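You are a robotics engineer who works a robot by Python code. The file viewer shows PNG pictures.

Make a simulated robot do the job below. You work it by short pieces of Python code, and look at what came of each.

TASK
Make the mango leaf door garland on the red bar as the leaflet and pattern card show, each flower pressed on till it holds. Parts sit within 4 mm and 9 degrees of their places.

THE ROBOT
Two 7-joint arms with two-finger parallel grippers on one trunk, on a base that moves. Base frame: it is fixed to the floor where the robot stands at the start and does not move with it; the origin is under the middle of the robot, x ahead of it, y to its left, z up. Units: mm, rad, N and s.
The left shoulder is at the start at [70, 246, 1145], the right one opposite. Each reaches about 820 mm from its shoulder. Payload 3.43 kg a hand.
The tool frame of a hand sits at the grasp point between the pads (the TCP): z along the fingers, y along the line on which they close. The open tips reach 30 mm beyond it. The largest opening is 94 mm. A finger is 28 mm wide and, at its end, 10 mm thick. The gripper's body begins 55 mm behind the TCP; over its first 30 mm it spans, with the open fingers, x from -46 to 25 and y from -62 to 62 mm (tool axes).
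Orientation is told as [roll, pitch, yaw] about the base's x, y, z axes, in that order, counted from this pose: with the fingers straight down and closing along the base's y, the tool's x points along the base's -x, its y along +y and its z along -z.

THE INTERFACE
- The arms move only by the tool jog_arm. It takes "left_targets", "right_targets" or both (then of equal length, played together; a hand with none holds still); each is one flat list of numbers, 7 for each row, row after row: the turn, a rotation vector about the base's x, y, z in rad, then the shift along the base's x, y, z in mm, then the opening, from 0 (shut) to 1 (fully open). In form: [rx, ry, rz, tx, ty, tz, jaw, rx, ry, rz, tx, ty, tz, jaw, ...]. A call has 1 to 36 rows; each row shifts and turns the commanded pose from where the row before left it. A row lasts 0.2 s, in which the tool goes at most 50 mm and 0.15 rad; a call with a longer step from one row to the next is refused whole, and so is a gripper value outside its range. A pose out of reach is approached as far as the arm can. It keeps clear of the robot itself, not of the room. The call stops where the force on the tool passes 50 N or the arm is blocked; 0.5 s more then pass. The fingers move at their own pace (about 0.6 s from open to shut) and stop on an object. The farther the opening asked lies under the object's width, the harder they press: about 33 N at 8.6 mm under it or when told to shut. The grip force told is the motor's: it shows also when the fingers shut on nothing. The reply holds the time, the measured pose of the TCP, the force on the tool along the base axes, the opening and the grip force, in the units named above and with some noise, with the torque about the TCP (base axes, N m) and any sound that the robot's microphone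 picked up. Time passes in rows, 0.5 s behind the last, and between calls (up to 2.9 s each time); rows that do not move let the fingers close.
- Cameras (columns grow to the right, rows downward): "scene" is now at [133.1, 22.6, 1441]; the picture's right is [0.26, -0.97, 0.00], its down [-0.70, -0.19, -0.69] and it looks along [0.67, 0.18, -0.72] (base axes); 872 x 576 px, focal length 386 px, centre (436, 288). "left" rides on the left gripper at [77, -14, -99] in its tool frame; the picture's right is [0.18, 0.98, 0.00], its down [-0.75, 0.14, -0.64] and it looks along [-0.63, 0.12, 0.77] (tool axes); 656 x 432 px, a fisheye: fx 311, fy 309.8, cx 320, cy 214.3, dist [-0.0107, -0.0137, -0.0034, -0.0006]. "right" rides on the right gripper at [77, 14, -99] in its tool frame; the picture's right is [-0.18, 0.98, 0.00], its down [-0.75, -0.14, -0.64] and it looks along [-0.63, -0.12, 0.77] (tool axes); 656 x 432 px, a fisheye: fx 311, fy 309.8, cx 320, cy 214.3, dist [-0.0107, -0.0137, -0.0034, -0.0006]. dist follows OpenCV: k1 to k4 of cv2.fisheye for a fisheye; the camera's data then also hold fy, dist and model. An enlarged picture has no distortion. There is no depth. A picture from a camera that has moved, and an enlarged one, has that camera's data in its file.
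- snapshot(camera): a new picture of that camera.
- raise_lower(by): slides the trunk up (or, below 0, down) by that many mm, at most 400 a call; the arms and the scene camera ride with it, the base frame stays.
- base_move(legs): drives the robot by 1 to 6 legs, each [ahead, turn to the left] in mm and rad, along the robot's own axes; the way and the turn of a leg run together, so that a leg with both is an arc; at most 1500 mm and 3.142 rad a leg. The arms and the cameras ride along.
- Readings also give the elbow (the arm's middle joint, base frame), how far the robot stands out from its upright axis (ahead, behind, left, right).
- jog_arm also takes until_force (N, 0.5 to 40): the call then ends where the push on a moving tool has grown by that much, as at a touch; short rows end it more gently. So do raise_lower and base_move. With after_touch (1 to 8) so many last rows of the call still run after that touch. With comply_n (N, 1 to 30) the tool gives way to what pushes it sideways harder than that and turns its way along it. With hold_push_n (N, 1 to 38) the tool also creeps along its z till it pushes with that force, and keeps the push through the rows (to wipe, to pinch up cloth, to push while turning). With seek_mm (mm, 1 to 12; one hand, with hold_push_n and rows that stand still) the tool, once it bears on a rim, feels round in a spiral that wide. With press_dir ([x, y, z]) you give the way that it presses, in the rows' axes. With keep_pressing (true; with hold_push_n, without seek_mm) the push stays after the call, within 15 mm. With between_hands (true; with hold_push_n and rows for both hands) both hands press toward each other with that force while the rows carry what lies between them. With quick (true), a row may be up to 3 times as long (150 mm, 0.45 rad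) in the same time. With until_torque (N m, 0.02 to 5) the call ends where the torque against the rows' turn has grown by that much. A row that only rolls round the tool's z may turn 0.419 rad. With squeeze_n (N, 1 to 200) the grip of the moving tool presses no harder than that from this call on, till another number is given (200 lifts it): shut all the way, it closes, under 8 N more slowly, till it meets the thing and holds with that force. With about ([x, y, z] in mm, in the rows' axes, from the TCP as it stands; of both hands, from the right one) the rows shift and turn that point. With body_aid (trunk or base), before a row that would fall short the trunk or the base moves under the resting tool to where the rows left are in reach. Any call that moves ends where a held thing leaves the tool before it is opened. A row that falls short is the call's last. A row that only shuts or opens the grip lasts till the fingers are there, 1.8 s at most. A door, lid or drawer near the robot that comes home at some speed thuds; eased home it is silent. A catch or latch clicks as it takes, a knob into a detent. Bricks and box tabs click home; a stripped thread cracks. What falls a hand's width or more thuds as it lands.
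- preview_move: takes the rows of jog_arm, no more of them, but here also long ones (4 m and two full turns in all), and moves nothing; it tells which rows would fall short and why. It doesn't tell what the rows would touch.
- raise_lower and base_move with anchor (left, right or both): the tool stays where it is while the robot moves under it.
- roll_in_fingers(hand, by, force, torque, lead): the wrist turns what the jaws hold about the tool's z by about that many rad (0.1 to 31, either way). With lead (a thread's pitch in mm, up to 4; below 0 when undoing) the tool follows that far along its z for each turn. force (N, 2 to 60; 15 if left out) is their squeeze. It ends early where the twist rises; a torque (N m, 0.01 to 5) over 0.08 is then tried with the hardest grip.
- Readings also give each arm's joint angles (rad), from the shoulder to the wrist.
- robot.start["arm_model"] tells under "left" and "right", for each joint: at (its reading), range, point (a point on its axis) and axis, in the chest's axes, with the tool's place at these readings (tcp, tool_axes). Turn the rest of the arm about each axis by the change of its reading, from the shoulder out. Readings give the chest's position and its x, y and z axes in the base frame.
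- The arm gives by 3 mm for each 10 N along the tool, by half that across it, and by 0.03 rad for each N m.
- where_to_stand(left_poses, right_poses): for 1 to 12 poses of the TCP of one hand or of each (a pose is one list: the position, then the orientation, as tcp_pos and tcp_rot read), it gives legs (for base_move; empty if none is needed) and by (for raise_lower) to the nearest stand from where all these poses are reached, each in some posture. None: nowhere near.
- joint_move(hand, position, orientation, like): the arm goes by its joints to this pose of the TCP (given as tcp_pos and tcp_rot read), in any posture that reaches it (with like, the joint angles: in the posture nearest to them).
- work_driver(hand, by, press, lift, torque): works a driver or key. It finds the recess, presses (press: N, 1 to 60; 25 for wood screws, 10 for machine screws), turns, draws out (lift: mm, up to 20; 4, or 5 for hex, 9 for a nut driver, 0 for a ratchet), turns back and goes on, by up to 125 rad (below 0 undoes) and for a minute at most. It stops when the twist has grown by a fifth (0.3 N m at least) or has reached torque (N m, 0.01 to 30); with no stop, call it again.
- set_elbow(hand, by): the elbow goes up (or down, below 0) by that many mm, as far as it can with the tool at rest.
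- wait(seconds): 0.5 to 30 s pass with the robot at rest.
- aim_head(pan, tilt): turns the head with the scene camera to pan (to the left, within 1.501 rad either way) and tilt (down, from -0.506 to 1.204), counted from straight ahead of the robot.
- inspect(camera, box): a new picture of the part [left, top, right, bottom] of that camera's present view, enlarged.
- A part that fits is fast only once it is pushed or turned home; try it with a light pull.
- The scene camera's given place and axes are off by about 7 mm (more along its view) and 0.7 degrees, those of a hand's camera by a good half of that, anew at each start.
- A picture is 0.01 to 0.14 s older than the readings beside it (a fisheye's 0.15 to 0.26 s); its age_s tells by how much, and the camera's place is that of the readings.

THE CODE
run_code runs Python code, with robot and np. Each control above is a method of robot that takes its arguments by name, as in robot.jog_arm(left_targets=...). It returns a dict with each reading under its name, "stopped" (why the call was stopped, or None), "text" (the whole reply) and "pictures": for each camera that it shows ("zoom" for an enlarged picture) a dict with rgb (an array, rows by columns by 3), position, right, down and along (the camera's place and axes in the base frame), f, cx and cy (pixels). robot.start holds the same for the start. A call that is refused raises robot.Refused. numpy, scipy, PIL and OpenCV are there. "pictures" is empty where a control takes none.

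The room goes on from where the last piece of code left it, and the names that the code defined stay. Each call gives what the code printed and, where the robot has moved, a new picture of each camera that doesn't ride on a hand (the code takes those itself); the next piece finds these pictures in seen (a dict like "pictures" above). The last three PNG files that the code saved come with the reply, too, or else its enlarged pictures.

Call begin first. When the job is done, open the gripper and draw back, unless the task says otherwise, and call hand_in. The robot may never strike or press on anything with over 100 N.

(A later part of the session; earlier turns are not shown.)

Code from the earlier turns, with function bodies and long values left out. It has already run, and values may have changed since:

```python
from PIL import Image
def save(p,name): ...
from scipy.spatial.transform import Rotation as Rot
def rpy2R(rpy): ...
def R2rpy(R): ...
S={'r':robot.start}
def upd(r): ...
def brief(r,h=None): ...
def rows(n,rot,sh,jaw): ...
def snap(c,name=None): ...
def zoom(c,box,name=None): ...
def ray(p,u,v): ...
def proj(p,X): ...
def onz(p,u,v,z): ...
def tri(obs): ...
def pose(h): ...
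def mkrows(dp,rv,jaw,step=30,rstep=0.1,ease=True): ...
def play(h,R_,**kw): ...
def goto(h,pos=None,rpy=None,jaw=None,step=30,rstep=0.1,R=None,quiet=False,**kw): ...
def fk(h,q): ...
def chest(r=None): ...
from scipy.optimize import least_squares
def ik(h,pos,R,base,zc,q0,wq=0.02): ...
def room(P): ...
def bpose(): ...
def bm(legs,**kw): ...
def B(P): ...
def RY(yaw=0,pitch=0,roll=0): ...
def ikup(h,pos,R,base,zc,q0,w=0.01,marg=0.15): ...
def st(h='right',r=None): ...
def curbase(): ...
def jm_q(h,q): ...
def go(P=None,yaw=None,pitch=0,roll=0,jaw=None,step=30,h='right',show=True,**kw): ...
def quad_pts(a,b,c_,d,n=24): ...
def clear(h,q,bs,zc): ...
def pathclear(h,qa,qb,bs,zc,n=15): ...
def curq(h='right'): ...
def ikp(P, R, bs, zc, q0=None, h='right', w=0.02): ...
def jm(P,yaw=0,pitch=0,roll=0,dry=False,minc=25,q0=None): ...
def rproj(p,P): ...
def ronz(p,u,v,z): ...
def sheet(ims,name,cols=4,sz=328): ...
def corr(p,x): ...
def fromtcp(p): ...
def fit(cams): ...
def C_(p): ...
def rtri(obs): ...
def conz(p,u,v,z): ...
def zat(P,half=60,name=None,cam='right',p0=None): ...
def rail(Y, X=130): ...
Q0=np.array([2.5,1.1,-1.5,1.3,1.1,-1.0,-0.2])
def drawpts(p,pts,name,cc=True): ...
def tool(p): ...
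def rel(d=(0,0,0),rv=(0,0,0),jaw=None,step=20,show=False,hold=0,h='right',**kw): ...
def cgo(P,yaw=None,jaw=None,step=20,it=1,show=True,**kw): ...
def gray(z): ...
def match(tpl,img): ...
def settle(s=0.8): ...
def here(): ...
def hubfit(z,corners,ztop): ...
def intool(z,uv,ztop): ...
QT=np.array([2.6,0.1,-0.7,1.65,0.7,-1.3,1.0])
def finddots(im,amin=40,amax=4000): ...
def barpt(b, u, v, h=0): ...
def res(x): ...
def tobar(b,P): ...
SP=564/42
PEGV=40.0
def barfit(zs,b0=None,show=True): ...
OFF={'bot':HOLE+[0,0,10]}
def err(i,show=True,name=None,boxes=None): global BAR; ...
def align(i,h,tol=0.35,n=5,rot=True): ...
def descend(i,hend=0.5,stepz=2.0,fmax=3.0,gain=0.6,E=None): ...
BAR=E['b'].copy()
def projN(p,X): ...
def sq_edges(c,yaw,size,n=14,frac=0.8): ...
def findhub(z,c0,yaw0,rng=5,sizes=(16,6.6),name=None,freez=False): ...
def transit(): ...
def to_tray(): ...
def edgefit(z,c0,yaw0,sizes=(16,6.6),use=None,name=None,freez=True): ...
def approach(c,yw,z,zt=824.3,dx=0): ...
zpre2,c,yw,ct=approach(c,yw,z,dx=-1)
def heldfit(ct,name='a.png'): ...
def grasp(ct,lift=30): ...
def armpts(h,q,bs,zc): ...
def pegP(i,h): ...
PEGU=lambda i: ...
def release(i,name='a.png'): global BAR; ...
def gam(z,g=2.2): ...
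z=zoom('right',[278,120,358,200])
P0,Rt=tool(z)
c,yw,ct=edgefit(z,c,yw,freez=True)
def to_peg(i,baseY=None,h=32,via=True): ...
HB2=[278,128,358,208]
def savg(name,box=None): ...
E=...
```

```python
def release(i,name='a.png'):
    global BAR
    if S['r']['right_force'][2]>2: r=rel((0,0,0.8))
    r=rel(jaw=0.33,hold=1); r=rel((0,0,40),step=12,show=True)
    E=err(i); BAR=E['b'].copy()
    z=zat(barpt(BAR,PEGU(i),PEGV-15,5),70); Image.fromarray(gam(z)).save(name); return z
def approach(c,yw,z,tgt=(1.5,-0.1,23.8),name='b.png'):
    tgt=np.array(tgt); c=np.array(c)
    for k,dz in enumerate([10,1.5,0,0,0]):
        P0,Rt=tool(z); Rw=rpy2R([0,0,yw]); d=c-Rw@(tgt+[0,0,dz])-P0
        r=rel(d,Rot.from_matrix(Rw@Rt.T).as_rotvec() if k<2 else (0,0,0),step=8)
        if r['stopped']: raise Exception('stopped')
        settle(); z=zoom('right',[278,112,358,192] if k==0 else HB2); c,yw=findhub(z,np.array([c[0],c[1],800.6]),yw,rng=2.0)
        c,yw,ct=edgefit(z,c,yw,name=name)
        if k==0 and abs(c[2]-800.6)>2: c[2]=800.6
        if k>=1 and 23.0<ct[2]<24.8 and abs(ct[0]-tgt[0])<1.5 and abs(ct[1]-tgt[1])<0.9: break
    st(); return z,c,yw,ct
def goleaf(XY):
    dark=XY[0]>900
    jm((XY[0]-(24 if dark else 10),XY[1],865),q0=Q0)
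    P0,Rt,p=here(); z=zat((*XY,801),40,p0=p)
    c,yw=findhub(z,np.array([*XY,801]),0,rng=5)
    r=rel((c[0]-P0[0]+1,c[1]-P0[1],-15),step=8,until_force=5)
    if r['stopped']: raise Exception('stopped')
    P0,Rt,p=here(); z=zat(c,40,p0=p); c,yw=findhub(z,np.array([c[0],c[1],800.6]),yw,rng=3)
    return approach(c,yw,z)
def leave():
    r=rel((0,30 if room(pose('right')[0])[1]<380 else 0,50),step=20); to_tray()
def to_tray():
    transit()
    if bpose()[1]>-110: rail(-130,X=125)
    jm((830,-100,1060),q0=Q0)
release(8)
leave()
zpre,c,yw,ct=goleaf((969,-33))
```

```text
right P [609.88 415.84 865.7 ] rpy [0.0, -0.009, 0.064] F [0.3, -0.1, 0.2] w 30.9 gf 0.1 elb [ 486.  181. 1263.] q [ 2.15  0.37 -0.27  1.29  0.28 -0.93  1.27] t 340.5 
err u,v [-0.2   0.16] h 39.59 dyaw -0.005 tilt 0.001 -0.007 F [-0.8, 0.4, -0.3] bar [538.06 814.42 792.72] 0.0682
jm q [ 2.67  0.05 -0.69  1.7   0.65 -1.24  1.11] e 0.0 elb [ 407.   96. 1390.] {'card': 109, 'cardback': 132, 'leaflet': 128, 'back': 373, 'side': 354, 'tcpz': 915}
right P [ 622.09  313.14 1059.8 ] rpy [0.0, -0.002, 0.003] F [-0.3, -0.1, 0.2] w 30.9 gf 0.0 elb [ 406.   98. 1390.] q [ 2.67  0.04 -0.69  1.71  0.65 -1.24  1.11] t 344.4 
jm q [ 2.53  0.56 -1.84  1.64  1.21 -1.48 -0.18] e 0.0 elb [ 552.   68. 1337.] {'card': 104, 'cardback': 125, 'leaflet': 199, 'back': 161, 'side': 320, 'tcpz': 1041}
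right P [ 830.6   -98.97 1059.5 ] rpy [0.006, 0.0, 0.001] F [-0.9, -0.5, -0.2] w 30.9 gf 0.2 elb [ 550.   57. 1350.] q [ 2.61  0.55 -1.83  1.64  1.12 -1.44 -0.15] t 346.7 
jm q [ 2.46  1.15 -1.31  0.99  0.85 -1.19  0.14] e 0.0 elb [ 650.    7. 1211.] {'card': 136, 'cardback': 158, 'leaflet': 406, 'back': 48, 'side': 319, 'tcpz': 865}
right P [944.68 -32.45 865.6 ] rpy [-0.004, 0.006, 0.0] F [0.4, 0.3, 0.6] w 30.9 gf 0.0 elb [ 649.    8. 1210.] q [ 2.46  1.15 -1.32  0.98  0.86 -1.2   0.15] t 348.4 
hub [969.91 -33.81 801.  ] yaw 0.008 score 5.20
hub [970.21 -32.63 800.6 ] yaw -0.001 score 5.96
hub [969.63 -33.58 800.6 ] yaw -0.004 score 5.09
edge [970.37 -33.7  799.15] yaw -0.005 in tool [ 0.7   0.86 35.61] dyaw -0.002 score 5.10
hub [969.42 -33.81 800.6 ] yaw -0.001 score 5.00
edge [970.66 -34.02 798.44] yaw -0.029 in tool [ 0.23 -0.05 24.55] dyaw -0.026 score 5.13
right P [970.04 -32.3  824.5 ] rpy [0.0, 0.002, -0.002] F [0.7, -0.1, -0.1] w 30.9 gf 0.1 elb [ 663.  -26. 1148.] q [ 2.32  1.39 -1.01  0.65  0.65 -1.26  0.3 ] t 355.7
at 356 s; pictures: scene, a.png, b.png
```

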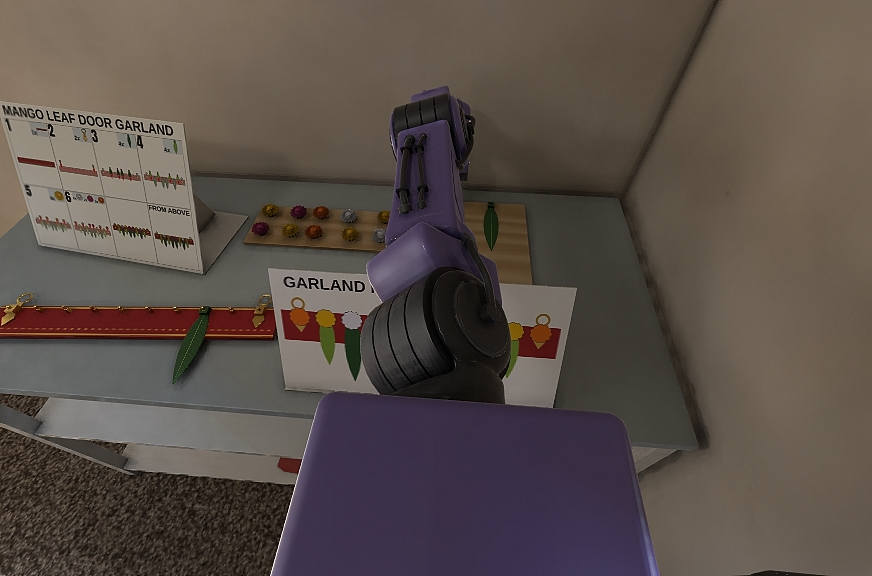

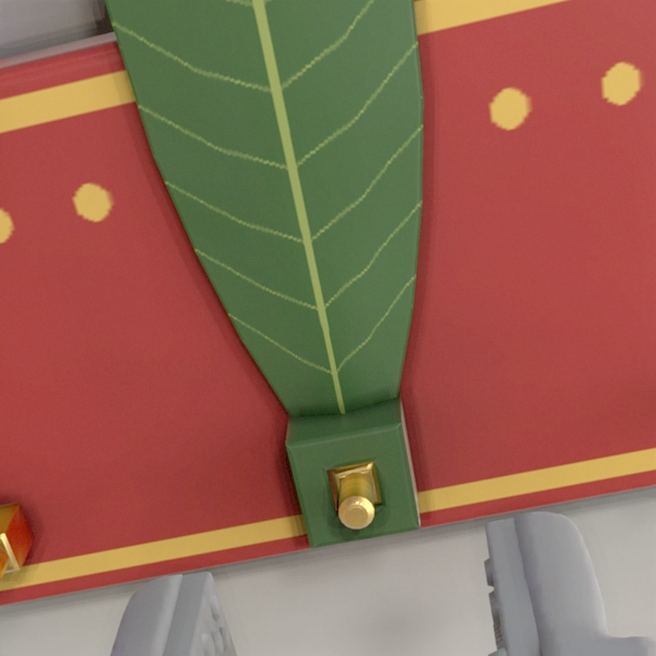

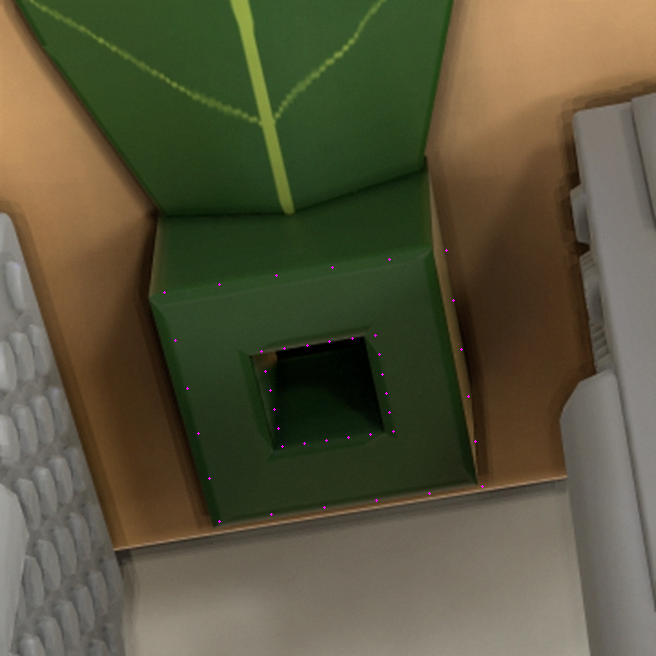

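```python
def pnp(z,corners,size=16):
    cc=C_(z); P0,Rt=tool(z); loc=np.array([(-1,-1,0),(-1,1,0),(1,1,0),(1,-1,0)])*size/2  # FL,FR,BR,BL
    def res(x):
        Rz=Rot.from_euler('z',x[3]).as_matrix()
        return np.concatenate([rproj(cc,x[:3]+Rz@l)-np.array(uv) for l,uv in zip(loc,corners) if uv is not None])
    s=least_squares(res,np.r_[P0+Rt@np.array([0,0,23.]),R2rpy(Rt)[2]],x_scale=[1,1,1,.01]); ct=Rt.T@(s.x[:3]-P0)
    print('pnp',s.x[:3],'in tool',ct,'dyaw %.3f'%(s.x[3]-R2rpy(Rt)[2]),'res',s.fun.round(1)); return ct
pnp(zpre2,[(177,264),(455,217),(499,449),(237,488)])
ct=pnp(zpre,[(149,299),(433,250),(477,484),(214,526)])
def heldfit(ct,name='a.png',box=None):
    settle(0.6); z=zoom('right',box or HB2); P0,Rt=tool(z); c0=P0+Rt@np.array([ct[0],-0.12,ct[2]])
    c,yw=findhub(z,c0,R2rpy(Rt)[2],rng=2.0)
    c,yw,ct2=edgefit(z,c,yw,use=np.array([1,1,0,0,1,1,0.7,0.7]),name=name,freez=False)
    return z,ct2
def graspleaf(ct):
    r=rel(jaw=0.0,hold=2); r=rel((0,0,12),step=6); r=rel((-12,0,25),step=10,show=True)
    z,ct2=heldfit(ct,'c.png'); OFF['bot']=np.array([ct2[0],-0.13,ct2[2]+10]); print(OFF['bot']); return z
zh=graspleaf(ct)
```

```text
pnp [ 892.66 -202.32  799.78] in tool [-1.72  0.42 23.82] dyaw -0.001 res [-0.7 -0.1  0.8  0.6 -0.5 -0.8  0.4  0.3]
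pnp [970.33 -34.5  799.08] in tool [ 0.56 -0.53 23.92] dyaw 0.001 res [ 1.1 -1.  -1.3 -0.5  0.1  0.8  0.1  0.8]
right P [960.08 -33.29 861.2 ] rpy [0.004, 0.003, -0.002] F [-0.7, 0.7, -0.5] w 14.8 gf 33.8 elb [ 658.   -5. 1192.] q [ 2.43  1.22 -1.28  0.86  0.85 -1.25  0.2 ] t 359.3 
hub [958.83 -33.96 838.19] yaw 0.010 score 5.23
edge [958.82 -33.98 838.19] yaw 0.009 in tool [ 0.8  -0.21 23.92] dyaw 0.010 score 3.91
[ 0.8  -0.13 33.92]
at 360 s; pictures: scene, c.png
```

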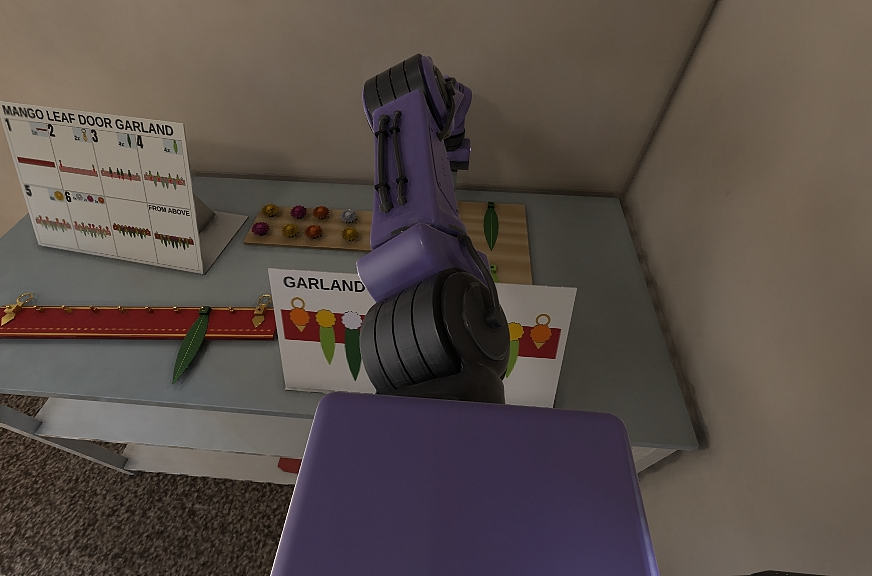

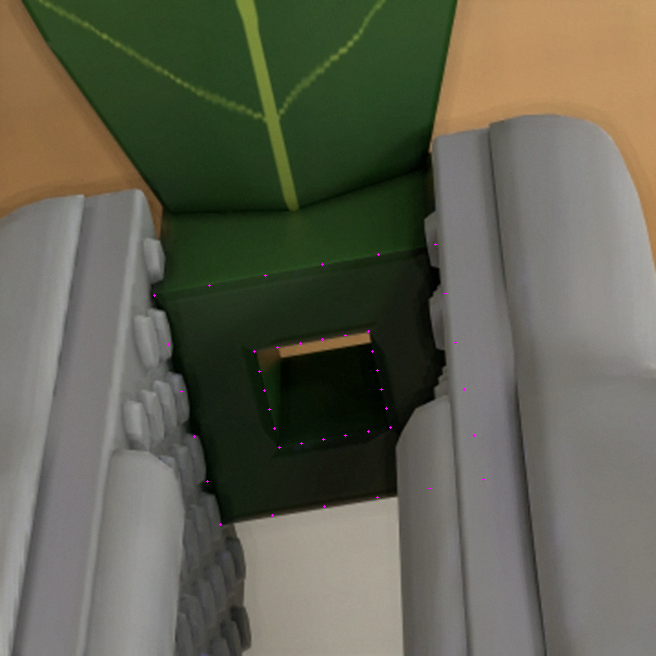

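```python
import io,contextlib
def quiet(f,*a,**k):
    b=io.StringIO()
    try:
        with contextlib.redirect_stdout(b): out=f(*a,**k)
    except Exception as e:
        print(b.getvalue()); raise
    t=b.getvalue(); LOG.append(t)
    for l in t.splitlines():
        if 'stopped' in l or l.startswith('base'): print(l)
    return out
LOG=[]
def place(i):
    E=align(i,23)
    E=descend(i,hend=11.5,E=E); savg('a.png')
    if E['F'][2]<3: E=descend(i,hend=0.6,E=E,stepz=1.5)
    savg('b.png'); return E
quiet(to_peg,6,baseY=10)
E=place(6)
```

```text
base [126.75  10.96] 1.5912 
err u,v [1.08 0.96] h 31.40 dyaw 0.001 tilt 0.000 -0.000 F [0.1, 0.3, -0.6] bar [538.68 815.73 792.69] 0.0671
err u,v [ 0.04 -0.64] h 22.35 dyaw 0.000 tilt -0.002 0.001 F [-0.3, 0.6, -0.5] bar [537.61 814.75 793.39] 0.0681
err u,v [-0.01  0.43] h 23.33 dyaw 0.001 tilt 0.001 0.000 F [-0.1, -0.4, -1.0] bar [537.48 814.58 794.71] 0.0678
err u,v [ 0.5  -0.13] h 22.92 dyaw 0.001 tilt 0.000 -0.001 F [-0.9, 0.1, -0.1] bar [537.01 816.24 793.4 ] 0.0680
err u,v [ 0.5  -0.12] h 22.93 dyaw 0.001 tilt 0.000 -0.001 F [0.1, 0.1, -0.2] bar [536.95 816.24 793.39] 0.0682
err u,v [-0.68 -0.07] h 22.69 dyaw 0.000 tilt -0.001 -0.001 F [-0.2, -0.5, -0.3] bar [537.11 815.86 795.18] 0.0684
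err u,v [0.27 0.07] h 21.39 dyaw 0.000 tilt -0.000 -0.001 F [-0.7, 0.2, -0.5] bar [538.07 815.08 794.33] 0.0670
err u,v [-0.92  0.14] h 19.19 dyaw -0.000 tilt -0.003 -0.000 F [0.1, -0.4, -0.2] bar [537.21 814.58 793.74] 0.0686
err u,v [0.12 0.26] h 17.84 dyaw 0.000 tilt -0.002 -0.000 F [1.0, 0.9, -0.2] bar [537.5  813.94 793.87] 0.0687
err u,v [ 0.03 -0.4 ] h 15.68 dyaw 0.000 tilt -0.001 -0.002 F [0.2, -0.9, 0.1] bar [537.44 814.8  793.76] 0.0674
err u,v [-0.17 -0.35] h 13.38 dyaw 0.000 tilt -0.001 0.000 F [0.1, 0.8, 0.1] bar [536.71 815.61 793.7 ] 0.0682
err u,v [-0.24 -0.17] h 11.07 dyaw 0.001 tilt 0.000 0.001 F [0.0, -0.3, -1.0] bar [538.48 815.01 793.14] 0.0682
err u,v [-0.36 -0.1 ] h 9.84 dyaw 0.000 tilt -0.001 -0.000 F [0.4, -0.3, -0.2] bar [536.88 815.48 792.76] 0.0675
err u,v [-0.04  0.24] h 7.89 dyaw 0.000 tilt -0.001 -0.000 F [0.0, 0.4, -0.6] bar [536.38 815.22 793.72] 0.0682
err u,v [-0.13  0.23] h 6.95 dyaw 0.001 tilt 0.001 -0.003 F [2.9, 0.6, 0.9] bar [537.58 815.35 794.02] 0.0680
err u,v [0.38 0.22] h 6.02 dyaw 0.001 tilt -0.000 -0.004 F [2.5, 1.5, 2.1] bar [537.66 815.32 794.39] 0.0667
err u,v [0.39 0.22] h 3.93 dyaw 0.001 tilt 0.000 -0.002 F [3.1, 0.8, 0.6] bar [538.4  815.71 792.87] 0.0668
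err u,v [0.36 0.21] h 3.04 dyaw 0.001 tilt -0.001 -0.004 F [3.3, 0.5, 1.2] bar [537.75 814.93 793.54] 0.0670
err u,v [0.39 0.22] h 1.02 dyaw 0.001 tilt 0.000 -0.004 F [3.4, 0.1, 1.1] bar [538.17 814.91 793.45] 0.0667
err u,v [0.09 0.2 ] h 0.16 dyaw 0.002 tilt -0.001 0.001 F [3.3, -1.7, 2.2] bar [538.1  815.4  793.86] 0.0675
at 394 s; pictures: scene, a.png, b.png
```

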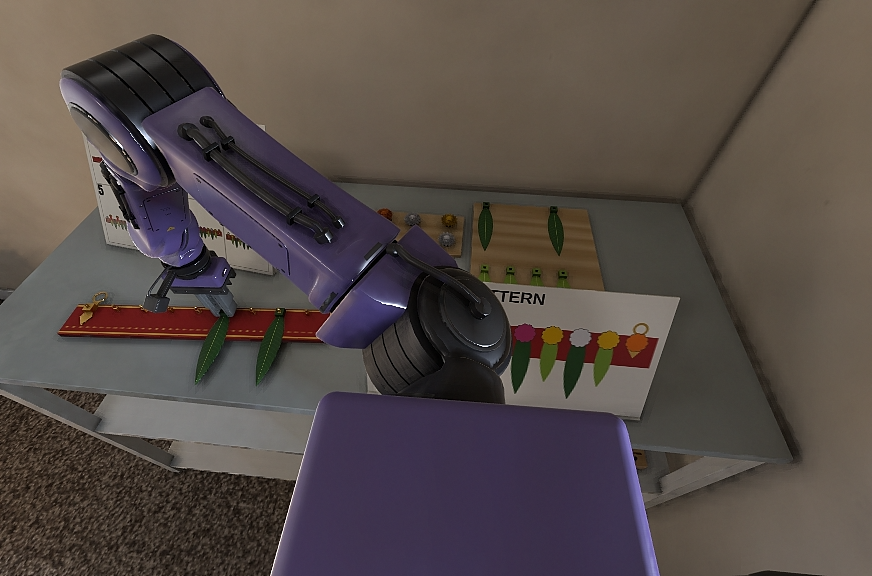

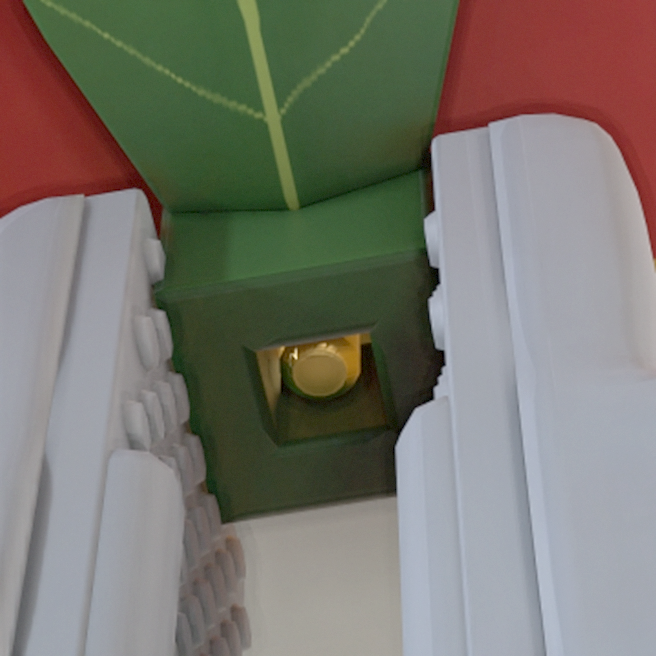

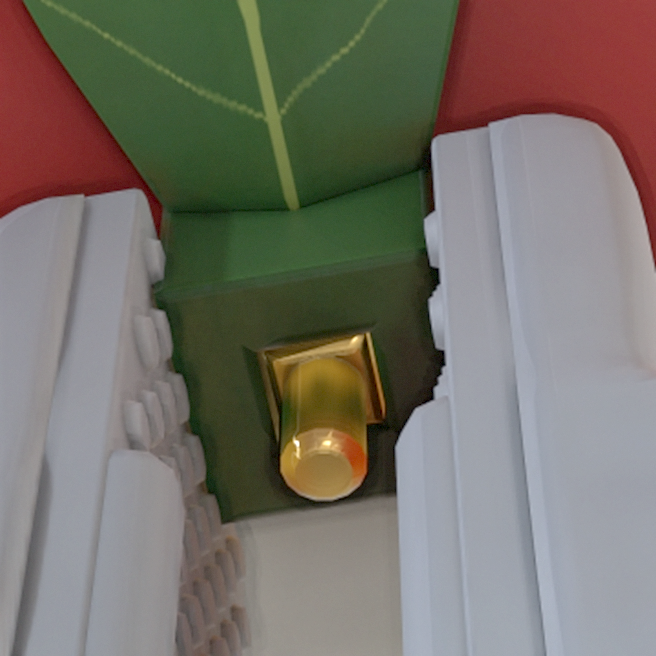

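```python
def descend(i,hend=0.5,stepz=2.0,fmax=3.0,gain=0.6,E=None):
    E=E or err(i)
    for k in range(25):
        if E['h']<hend or E['F'][2]>fmax: break
        d=E['d'].copy()*gain; d[:2]=np.clip(d[:2],-0.5,0.5)
        if E['h']<8.5:
            F=room(E['F']); d[:2]=np.where(np.abs(F[:2])>1.5,np.sign(F[:2])*0.3,0)
        d[2]=-min(stepz,max(E['h']-hend+0.5,1.0))
        r=rel(d)
        E=err(i)
        if r['stopped']: break
    return E
release(6)
quiet(leave)
zpre,c,yw,ct=goleaf((969.5,21.5))
Image.fromarray(gam(zpre)).save('c.png')
```

```text
right P [598.55 524.62 866.7 ] rpy [0.001, -0.001, 0.068] F [0.0, 0.2, -0.3] w 31.2 gf 0.0 elb [ 484.  315. 1293.] q [ 2.25  0.38 -0.33  1.48  0.26 -0.83  1.22] t 397.0 
err u,v [-0.63  0.19] h 40.04 dyaw 0.001 tilt -0.003 0.000 F [0.3, -0.1, -0.5] bar [537.33 815.48 793.94] 0.0683
base [ 126.17 -130.11] 1.558 
jm q [ 2.43  1.14 -1.09  0.91  0.64 -1.19  0.34] e 0.0 elb [ 647.    8. 1208.] {'card': 135, 'cardback': 157, 'leaflet': 368, 'back': 47, 'side': 320, 'tcpz': 865}
right P [945.43  22.04 865.4 ] rpy [-0.004, 0.002, 0.004] F [-1.0, 0.2, -0.8] w 31.2 gf 0.1 elb [ 646.    7. 1209.] q [ 2.43  1.13 -1.1   0.92  0.65 -1.19  0.34] t 406.8 
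hub [968.92  21.32 801.  ] yaw -0.006 score 5.76
hub [969.79  20.99 800.6 ] yaw 0.004 score 5.71
hub [970.72  20.58 800.6 ] yaw -0.001 score 5.64
edge [971.36  20.46 799.34] yaw -0.000 in tool [ 0.35 -0.46 34.01] dyaw -0.006 score 5.59
hub [970.3   21.51 800.6 ] yaw -0.016 score 5.19
edge [971.16  21.41 799.14] yaw -0.015 in tool [ 1.25  0.63 25.83] dyaw -0.022 score 5.30
hub [970.32  21.23 800.6 ] yaw -0.003 score 5.86
edge [970.07  21.27 801.02] yaw -0.003 in tool [ 2.82 -0.39 22.74] dyaw -0.009 score 5.84
hub [971.18  21.71 800.6 ] yaw 0.005 score 5.85
edge [970.71  21.79 801.33] yaw 0.008 in tool [ 1.53 -0.42 22.88] dyaw -0.000 score 5.88
hub [969.02  20.76 800.6 ] yaw 0.015 score 5.14
edge [970.43  20.49 798.18] yaw -0.005 in tool [ 0.87  0.91 25.13] dyaw -0.010 score 5.34
right P [970.8   20.38 825.1 ] rpy [-0.001, -0.007, 0.007] F [0.1, 0.9, 0.3] w 31.2 gf 0.0 elb [ 659.  -19. 1138.] q [ 2.02  1.38 -0.52  0.55  0.44 -1.3   0.48] t 419.2
at 419 s; pictures: scene, a.png, b.png, c.png
```

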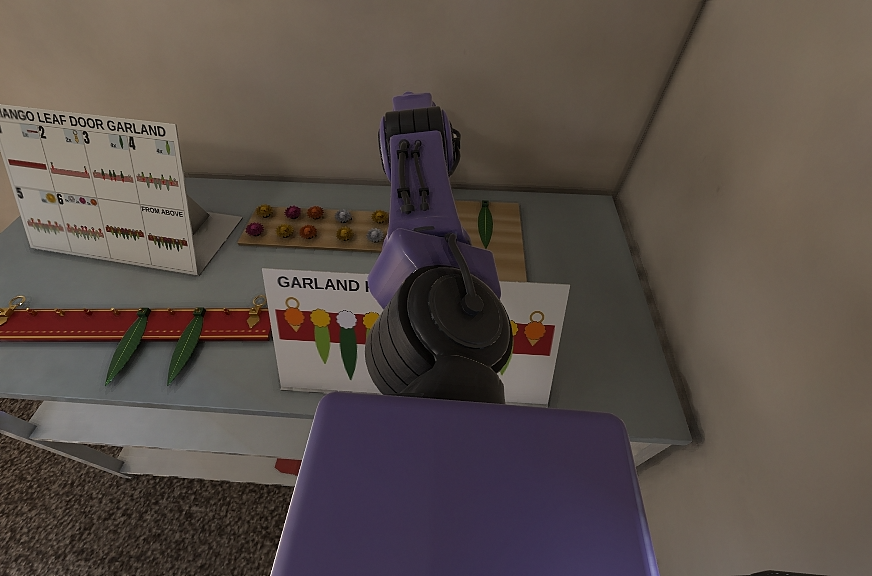

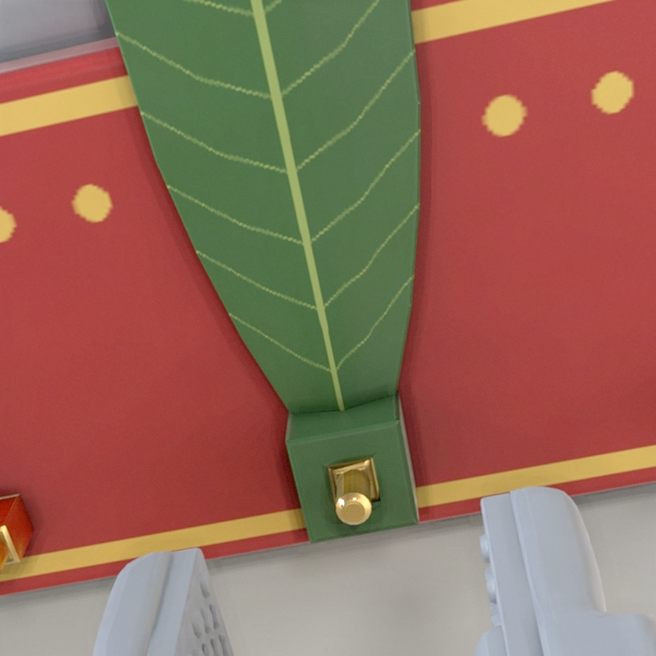

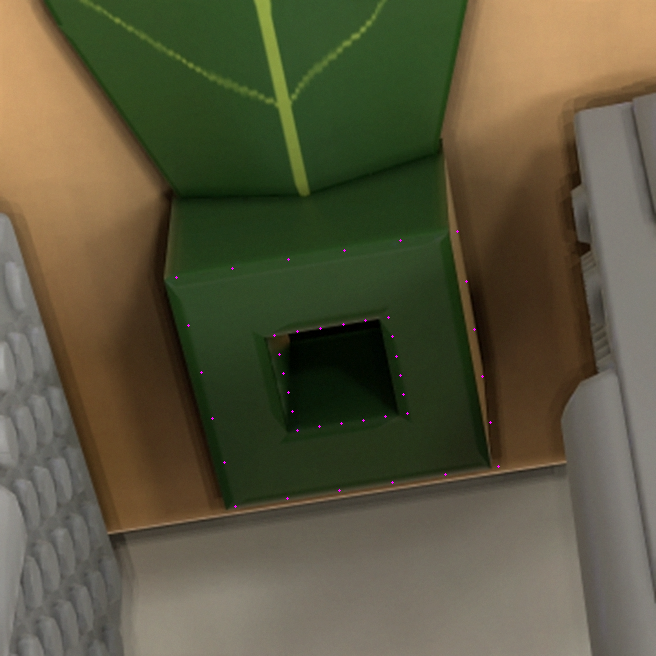

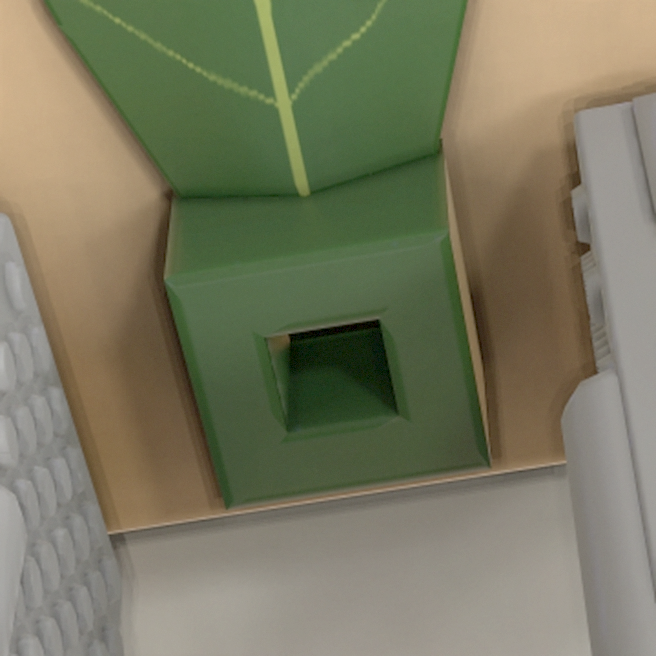

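```python
ct=pnp(zpre,[(165,280),(448,231),(491,467),(227,509)])
assert 23<ct[2]<25.3
zh=graspleaf(ct)
quiet(to_peg,5,baseY=70)
E=err(5,name='a.png'); barfit([E['z']])
```

```text
pnp [969.92  20.07 799.05] in tool [ 1.38  0.49 24.26] dyaw -0.001 res [-0.2 -0.6 -0.4  0.4  0.2  0.3  0.4 -0.1]
right P [960.05  20.84 862.6 ] rpy [-0.001, -0.007, 0.007] F [0.2, -0.2, 0.3] w 15.0 gf 32.9 elb [ 654.    1. 1188.] q [ 2.37  1.21 -1.02  0.79  0.62 -1.25  0.39] t 422.8 
hub [958.53  20.94 835.6 ] yaw -0.004 score 5.21
edge [958.54  20.91 835.6 ] yaw 0.003 in tool [ 1.44 -0.18 24.26] dyaw -0.001 score 3.81
[ 1.44 -0.13 34.26]
base [127.34  69.14] 1.559 
err u,v [0.46 0.28] h 32.29 dyaw -0.003 tilt -0.001 0.001 F [0.0, 0.1, -0.4] bar [537.33 815.17 794.87] 0.0687
bar [537.33 815.17 794.87] 0.0687 dots [13, 14, 15, 16] rms 0.052
at 434 s; pictures: scene, c.png, a.png
```

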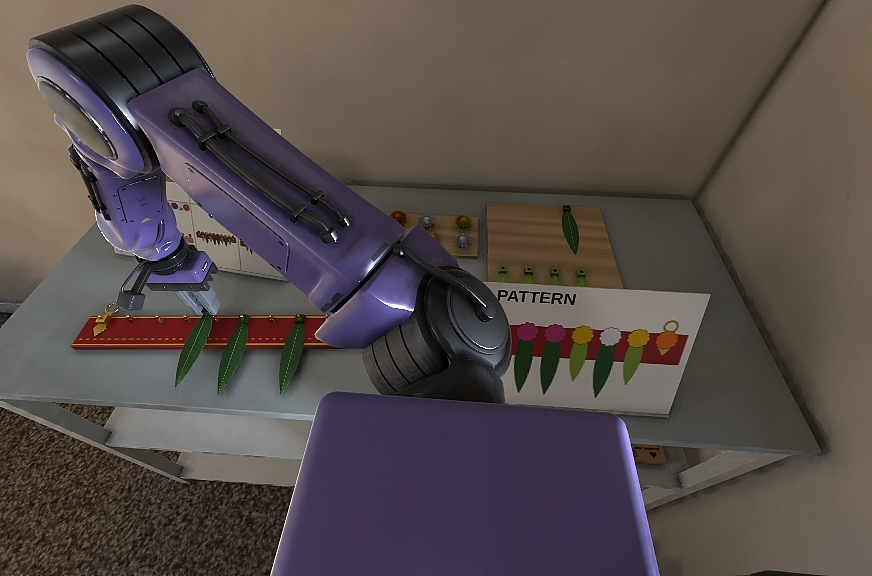

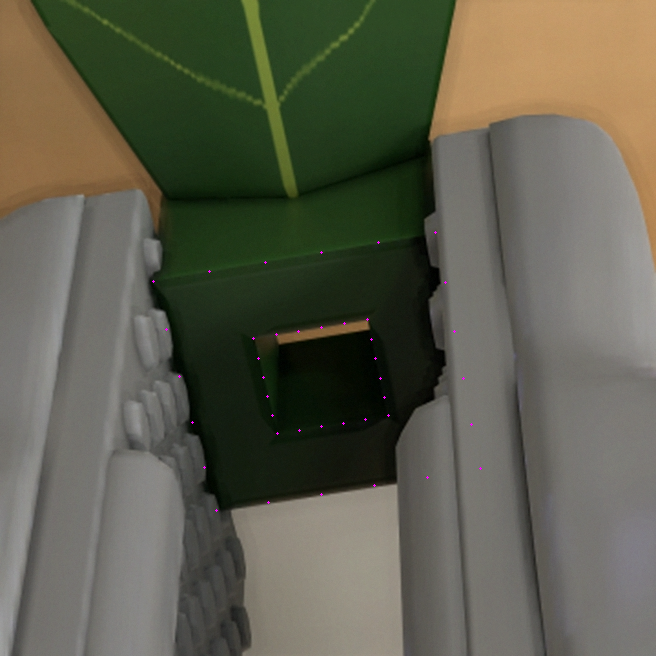

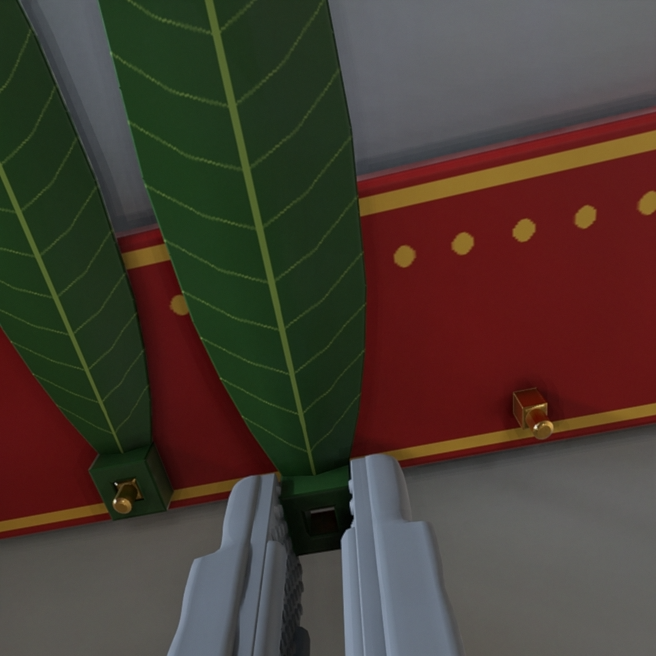

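```python
WBS=[[190,30,450,170],[70,40,250,200],[390,0,570,160]]
def barfit(zs,b0=None,show=True):
    b0=BAR if b0 is None else b0; D={}
    for z in zs:
        cc=C_(z)
        for d in finddots(z['rgb']):
            uv=tobar(b0,ronz(cc,*d,b0[2])); j=round(uv[0]/SP)
            if 0<=j<=40 and abs(uv[1])<7 and j not in D: D[j]=(cc,j,d)
    ob=list(D.values()); uc=tobar(b0,tool(zs[0])[0])[0]
    assert len(ob)>=3,'few dots'
    def res(b,ob):
        out=[]
        for cc,j,d in ob:
            Pt=barpt(b,j*SP,0,b[4]*(j*SP-uc)); out+=list((rproj(cc,Pt)-d)*np.linalg.norm(B(Pt)-cc['position'])/cc['f'])
        return np.r_[out,(b[2]-b0[2])*0.1,b[4]/0.002*0.1,(b[3]-b0[3])/0.004*0.1]
    s=least_squares(res,np.r_[b0,0],args=(ob,),loss='soft_l1',f_scale=0.2,x_scale=[1,1,1,0.002,0.002])
    S['dots']=sorted(D); S['rms']=np.sqrt(np.mean(s.fun**2))
    if show: print('bar',s.x[:3],round(s.x[3],4),'slope %.4f'%s.x[4],'dots',sorted(D),'rms',round(S['rms'],3))
    return s.x[:4]
def err(i,show=True,name=None,boxes=None):
    r=settle(0.6); zs=[zoom('right',bx) for bx in (boxes or WBS)]
    if name: save(zs[0],name)
    b=barfit(zs,show=False); P0,Rt=tool(zs[0]); H=P0+Rt@OFF['bot']
    e=tobar(b,H)-[PEGU(i),PEGV]; rp=R2rpy(Rt); d=barpt(b,PEGU(i),PEGV)-H
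    if show: print('e',e,'h %.2f'%(H[2]-b[2]),'dyaw %.3f tilt %.3f %.3f'%(rp[2]-b[3],rp[0],rp[1]),'F',r['right_force'],'n',len(S['dots']),'rms %.2f'%S['rms'])
    return dict(e=e,h=H[2]-b[2],d=d,b=b,Rt=Rt,F=np.array(r['right_force']),z=zs[0],zs=zs)
E=err(5); barfit(E['zs'])
OFF['bot'][0]+=0.2
def align(i,h,tol=0.6,n=4,rot=True):
    for k in range(n):
        E=err(i)
        if np.abs(E['e']).max()<tol and abs(E['h']-h)<1.5: return E
        d=E['d'].copy(); d[2]=h-E['h']
        rv=Rot.from_matrix(rpy2R([0,0,E['b'][3]])@E['Rt'].T).as_rotvec() if (rot and k==0) else np.zeros(3)
        r=rel(d,rv,step=12)
        if r['stopped']: break
    return err(i)
E=place(5)
```

```text
e [0.48 0.31] h 32.23 dyaw -0.003 tilt -0.001 0.001 F [0.9, 0.5, -0.5] n 21 rms 0.07
bar [537.28 815.19 794.93] 0.0687 slope -0.0000 dots [4, 5, 6, 7, 8, 9, 10, 11, 12, 13, 14, 15, 16, 24, 25, 26, 27, 28, 32, 33, 34] rms 0.075
e [0.47 0.11] h 32.23 dyaw -0.003 tilt -0.001 0.001 F [0.0, -0.4, -0.1] n 21 rms 0.07
e [-0.17  0.55] h 23.14 dyaw 0.005 tilt -0.000 0.002 F [0.1, 0.1, -0.4] n 20 rms 0.07
e [-0.3  -0.49] h 21.18 dyaw 0.006 tilt -0.002 0.001 F [-0.3, -0.2, 0.6] n 20 rms 0.07
e [-0.35  0.61] h 18.91 dyaw 0.006 tilt -0.000 0.002 F [0.5, 0.0, -0.2] n 19 rms 0.07
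e [ 0.6  -0.32] h 17.63 dyaw 0.006 tilt 0.001 0.001 F [0.7, -0.2, 0.2] n 19 rms 0.08
e [ 0.31 -0.18] h 15.19 dyaw 0.006 tilt -0.002 0.001 F [0.0, -0.2, 0.4] n 19 rms 0.07
e [-0.81 -0.05] h 13.05 dyaw 0.006 tilt -0.001 0.001 F [-0.3, -0.1, -0.4] n 19 rms 0.07
e [ 0.01 -0.52] h 11.68 dyaw 0.005 tilt -0.001 -0.001 F [0.1, -0.3, -0.5] n 19 rms 0.07
e [-0.27 -0.51] h 10.27 dyaw 0.006 tilt -0.001 0.002 F [-0.2, -0.3, 0.5] n 19 rms 0.07
e [0.38 0.49] h 9.31 dyaw 0.005 tilt 0.000 0.000 F [0.3, 0.6, 0.2] n 18 rms 0.07
e [0.31 0.12] h 7.02 dyaw 0.006 tilt -0.001 0.000 F [0.1, 0.1, -0.4] n 17 rms 0.07
e [0.13 0.25] h 5.75 dyaw 0.005 tilt -0.000 0.002 F [-0.2, 1.0, -0.5] n 17 rms 0.07
e [0.01 0.3 ] h 4.66 dyaw 0.005 tilt -0.001 -0.001 F [-0.1, 0.0, -0.5] n 17 rms 0.07
e [-0.08  0.43] h 2.51 dyaw 0.005 tilt -0.001 0.001 F [-0.1, 0.4, 0.7] n 17 rms 0.08
e [-0.22  0.49] h 1.33 dyaw 0.006 tilt -0.002 0.001 F [-1.1, 0.0, 0.7] n 17 rms 0.08
e [0.4  0.56] h 0.11 dyaw 0.005 tilt 0.001 0.001 F [0.6, 0.7, -0.1] n 17 rms 0.07
at 453 s; pictures: scene, a.png, b.png
```

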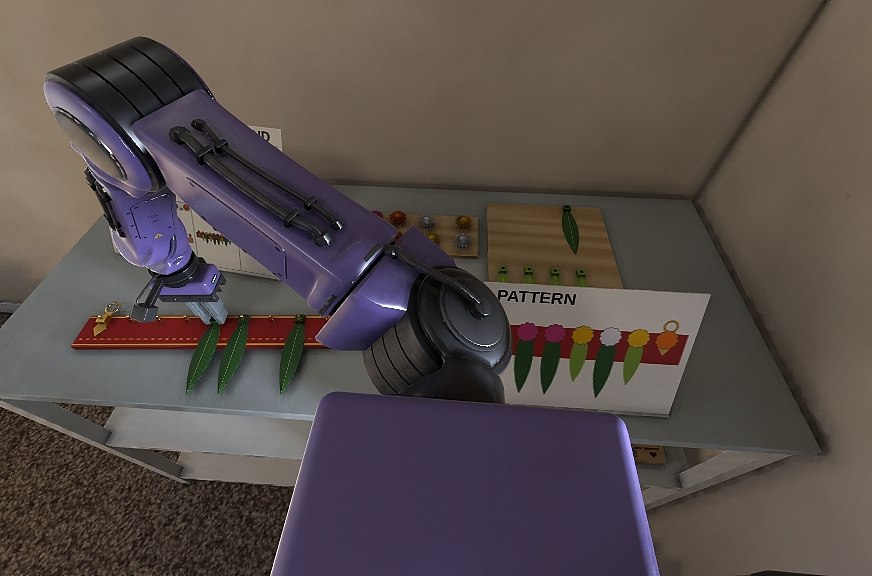

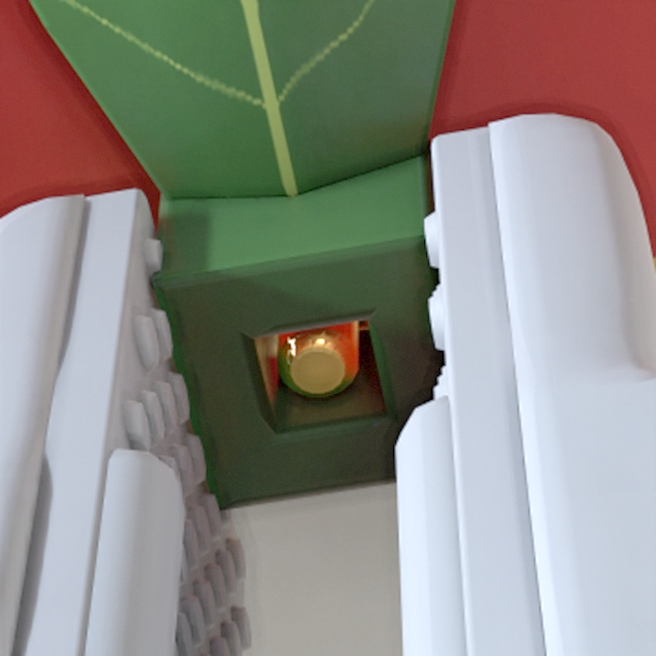

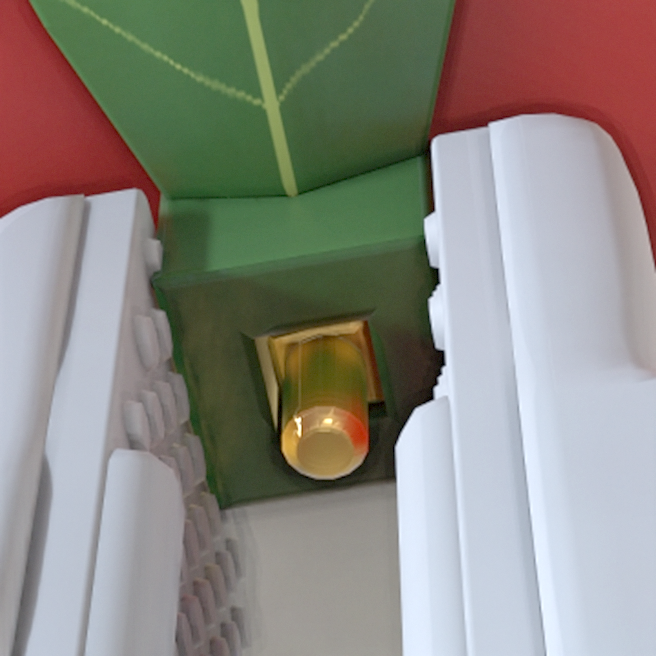

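```python
def seat(i):
    for k in range(3):
        if S['r']['right_force'][2]>2: break
        rel((0,0,-0.8)); E=err(i)
seat(5); release(5)
quiet(leave)
def approach(c,yw,z,tgt=(1.5,-0.1,24.0),name='b.png'):
    tgt=np.array(tgt); c=np.array(c); zt=799.6; c[2]=zt
    for k,dz in enumerate([10,0.8,0,0]):
        P0,Rt=tool(z); Rw=rpy2R([0,0,yw]); d=c-Rw@(tgt+[0,0,dz])-P0
        r=rel(d,Rot.from_matrix(Rw@Rt.T).as_rotvec() if k<2 else (0,0,0),step=8)
        if r['stopped']: raise Exception('stopped')
        settle(); z=zoom('right',[278,112,358,192] if k==0 else HB2); c,yw=findhub(z,np.array([c[0],c[1],zt]),yw,rng=2.4)
        ct=tool(z)[1].T@(c-tool(z)[0]); print(ct)
        if k>=1 and 23.0<ct[2]<25.0 and abs(ct[0]-tgt[0])<1.5 and abs(ct[1]-tgt[1])<1.0: break
    st(); Image.fromarray(gam(z)).save(name); return z,c,yw,ct
zpre,c,yw,ct=goleaf((969.8,-143.3))
```

```text
e [0.38 0.56] h 0.09 dyaw 0.005 tilt 0.001 -0.000 F [0.1, -0.3, 3.3] n 17 rms 0.07
right P [594.65 578.27 866.2 ] rpy [0.001, 0.001, 0.073] F [0.0, 0.0, 0.0] w 31.4 gf 0.1 elb [ 482.  363. 1290.] q [ 2.25  0.35 -0.29  1.48  0.25 -0.83  1.23] t 457.1 
e [-0.48  0.18] h 39.29 dyaw 0.005 tilt -0.001 -0.001 F [-0.3, 0.6, 0.0] n 23 rms 0.07
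base [ 125.65 -125.54] 1.5596 
jm q [ 2.47  1.28 -1.59  0.92  1.15 -1.3  -0.08] e 0.0 elb [ 659.  -30. 1188.] {'card': 120, 'cardback': 141, 'leaflet': 443, 'back': 47, 'side': 277, 'tcpz': 865}
right P [ 945.88 -142.63  865.1 ] rpy [0.0, 0.002, 0.0] F [0.4, -0.3, 0.4] w 31.4 gf 0.1 elb [ 657.  -33. 1187.] q [ 2.52  1.28 -1.6   0.92  1.11 -1.29 -0.07] t 467.1 
hub [ 971.04 -142.49  801.  ] yaw -0.004 score 5.21
hub [ 970.99 -143.68  800.6 ] yaw 0.002 score 5.76
hub [ 971.95 -143.45  799.6 ] yaw -0.000 score 5.43
[ 0.56 -0.06 34.25]
hub [ 969.98 -143.54  799.6 ] yaw -0.002 score 4.99
[ 2.54  0.62 23.18]
right P [ 973.09 -143.15  824.2 ] rpy [0.0, 0.002, -0.002] F [-0.4, -0.9, 0.7] w 31.4 gf 0.0 elb [ 662.  -76. 1122.] q [ 2.53  1.55 -1.49  0.49  0.98 -1.38  0.13] t 474.7
at 475 s; pictures: scene, a.png, b.png
```

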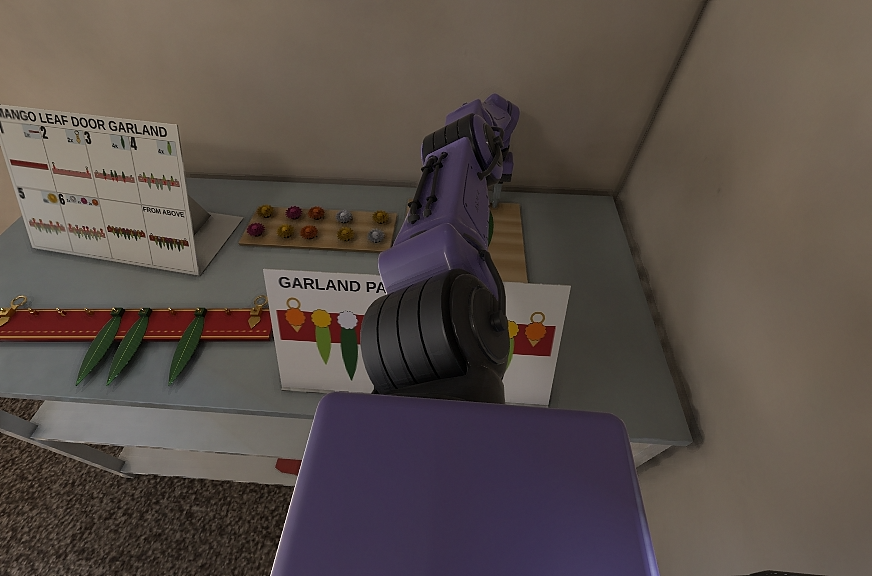

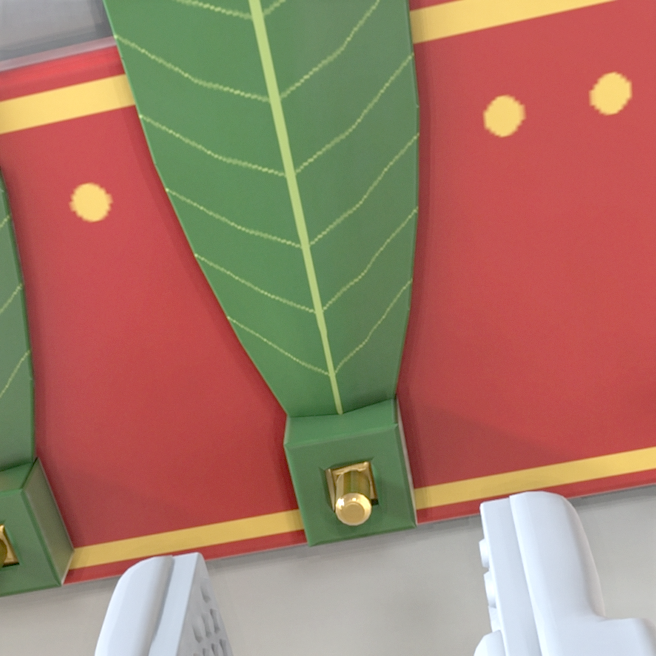

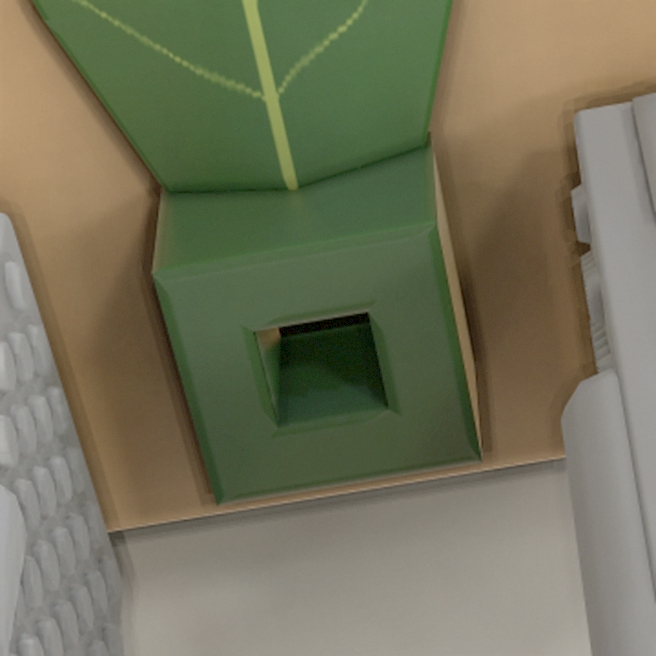

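```python
ct=pnp(zpre,[(153,274),(437,224),(482,460),(217,504)])
assert 22.8<ct[2]<25.3
zh=graspleaf(ct); OFF['bot'][0]-=0.1
assert abs(OFF['bot'][0]-ct[0])<1.0
quiet(to_peg,3,baseY=180)
E=place(3)
```

```text
pnp [ 970.67 -144.19  798.41] in tool [ 1.84 -0.04 24.37] dyaw 0.003 res [ 0.5 -0.8 -0.9 -0.5 -0.3  1.2  0.8  0.3]
right P [ 960.98 -144.89  860.9 ] rpy [-0.002, 0.002, -0.003] F [0.2, -0.3, -0.4] w 15.1 gf 33.3 elb [ 662.  -48. 1167.] q [ 2.5   1.36 -1.59  0.76  1.12 -1.36  0.01] t 478.1 
hub [ 960.13 -143.38  837.15] yaw 0.019 score 5.41
edge [ 960.14 -143.37  837.15] yaw 0.000 in tool [ 1.89 -0.23 24.37] dyaw 0.002 score 3.93
[ 1.89 -0.13 34.37]
base [125.32 178.06] 1.571 
e [0.88 0.83] h 31.93 dyaw -0.001 tilt -0.003 0.001 F [0.2, 0.1, -0.3] n 17 rms 0.07
e [ 0.68 -0.15] h 23.21 dyaw -0.001 tilt 0.006 0.001 F [0.3, -0.6, 0.4] n 17 rms 0.07
e [-0.4  -0.02] h 23.03 dyaw -0.001 tilt 0.006 0.002 F [-0.5, 0.4, 0.0] n 17 rms 0.07
e [0.5  0.03] h 20.76 dyaw -0.001 tilt 0.004 0.001 F [-0.3, -0.5, 0.3] n 17 rms 0.07
e [-0.32  0.11] h 18.71 dyaw -0.001 tilt 0.007 0.001 F [0.1, -0.4, 0.4] n 16 rms 0.06
e [-0.4   0.23] h 17.46 dyaw -0.001 tilt 0.007 0.002 F [-0.1, 0.8, 0.1] n 16 rms 0.06
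e [-0.47 -0.22] h 15.36 dyaw -0.001 tilt 0.006 0.000 F [1.1, -0.4, 0.1] n 16 rms 0.07
e [ 0.32 -0.19] h 13.10 dyaw -0.001 tilt 0.006 0.002 F [0.3, 0.0, -0.1] n 16 rms 0.06
e [ 0.41 -0.1 ] h 10.98 dyaw -0.001 tilt 0.007 0.001 F [0.5, 0.0, 0.2] n 16 rms 0.06
e [ 0.26 -0.04] h 9.72 dyaw -0.001 tilt 0.006 0.002 F [0.0, -0.6, 0.3] n 16 rms 0.06
e [0.14 0.36] h 8.88 dyaw -0.001 tilt 0.005 0.001 F [1.3, -0.1, 2.6] n 15 rms 0.07
e [-0.23  0.4 ] h 7.24 dyaw -0.001 tilt 0.007 -0.001 F [2.9, -1.4, 1.8] n 15 rms 0.07
e [-0.25  0.4 ] h 5.33 dyaw -0.001 tilt 0.005 0.001 F [1.3, -1.7, 0.0] n 15 rms 0.07
e [-0.23  0.49] h 3.46 dyaw -0.001 tilt 0.007 0.002 F [0.2, -0.2, -0.3] n 15 rms 0.07
e [-0.23  0.59] h 2.30 dyaw -0.001 tilt 0.005 0.001 F [-0.9, -0.5, -0.1] n 15 rms 0.07
e [-0.23  0.39] h 1.18 dyaw -0.001 tilt 0.006 0.000 F [1.4, 0.7, 0.7] n 15 rms 0.07
e [-0.24  0.41] h -0.02 dyaw -0.001 tilt 0.005 0.002 F [0.0, 0.1, -0.4] n 15 rms 0.07
at 508 s; pictures: scene, c.png, a.png, b.png
```

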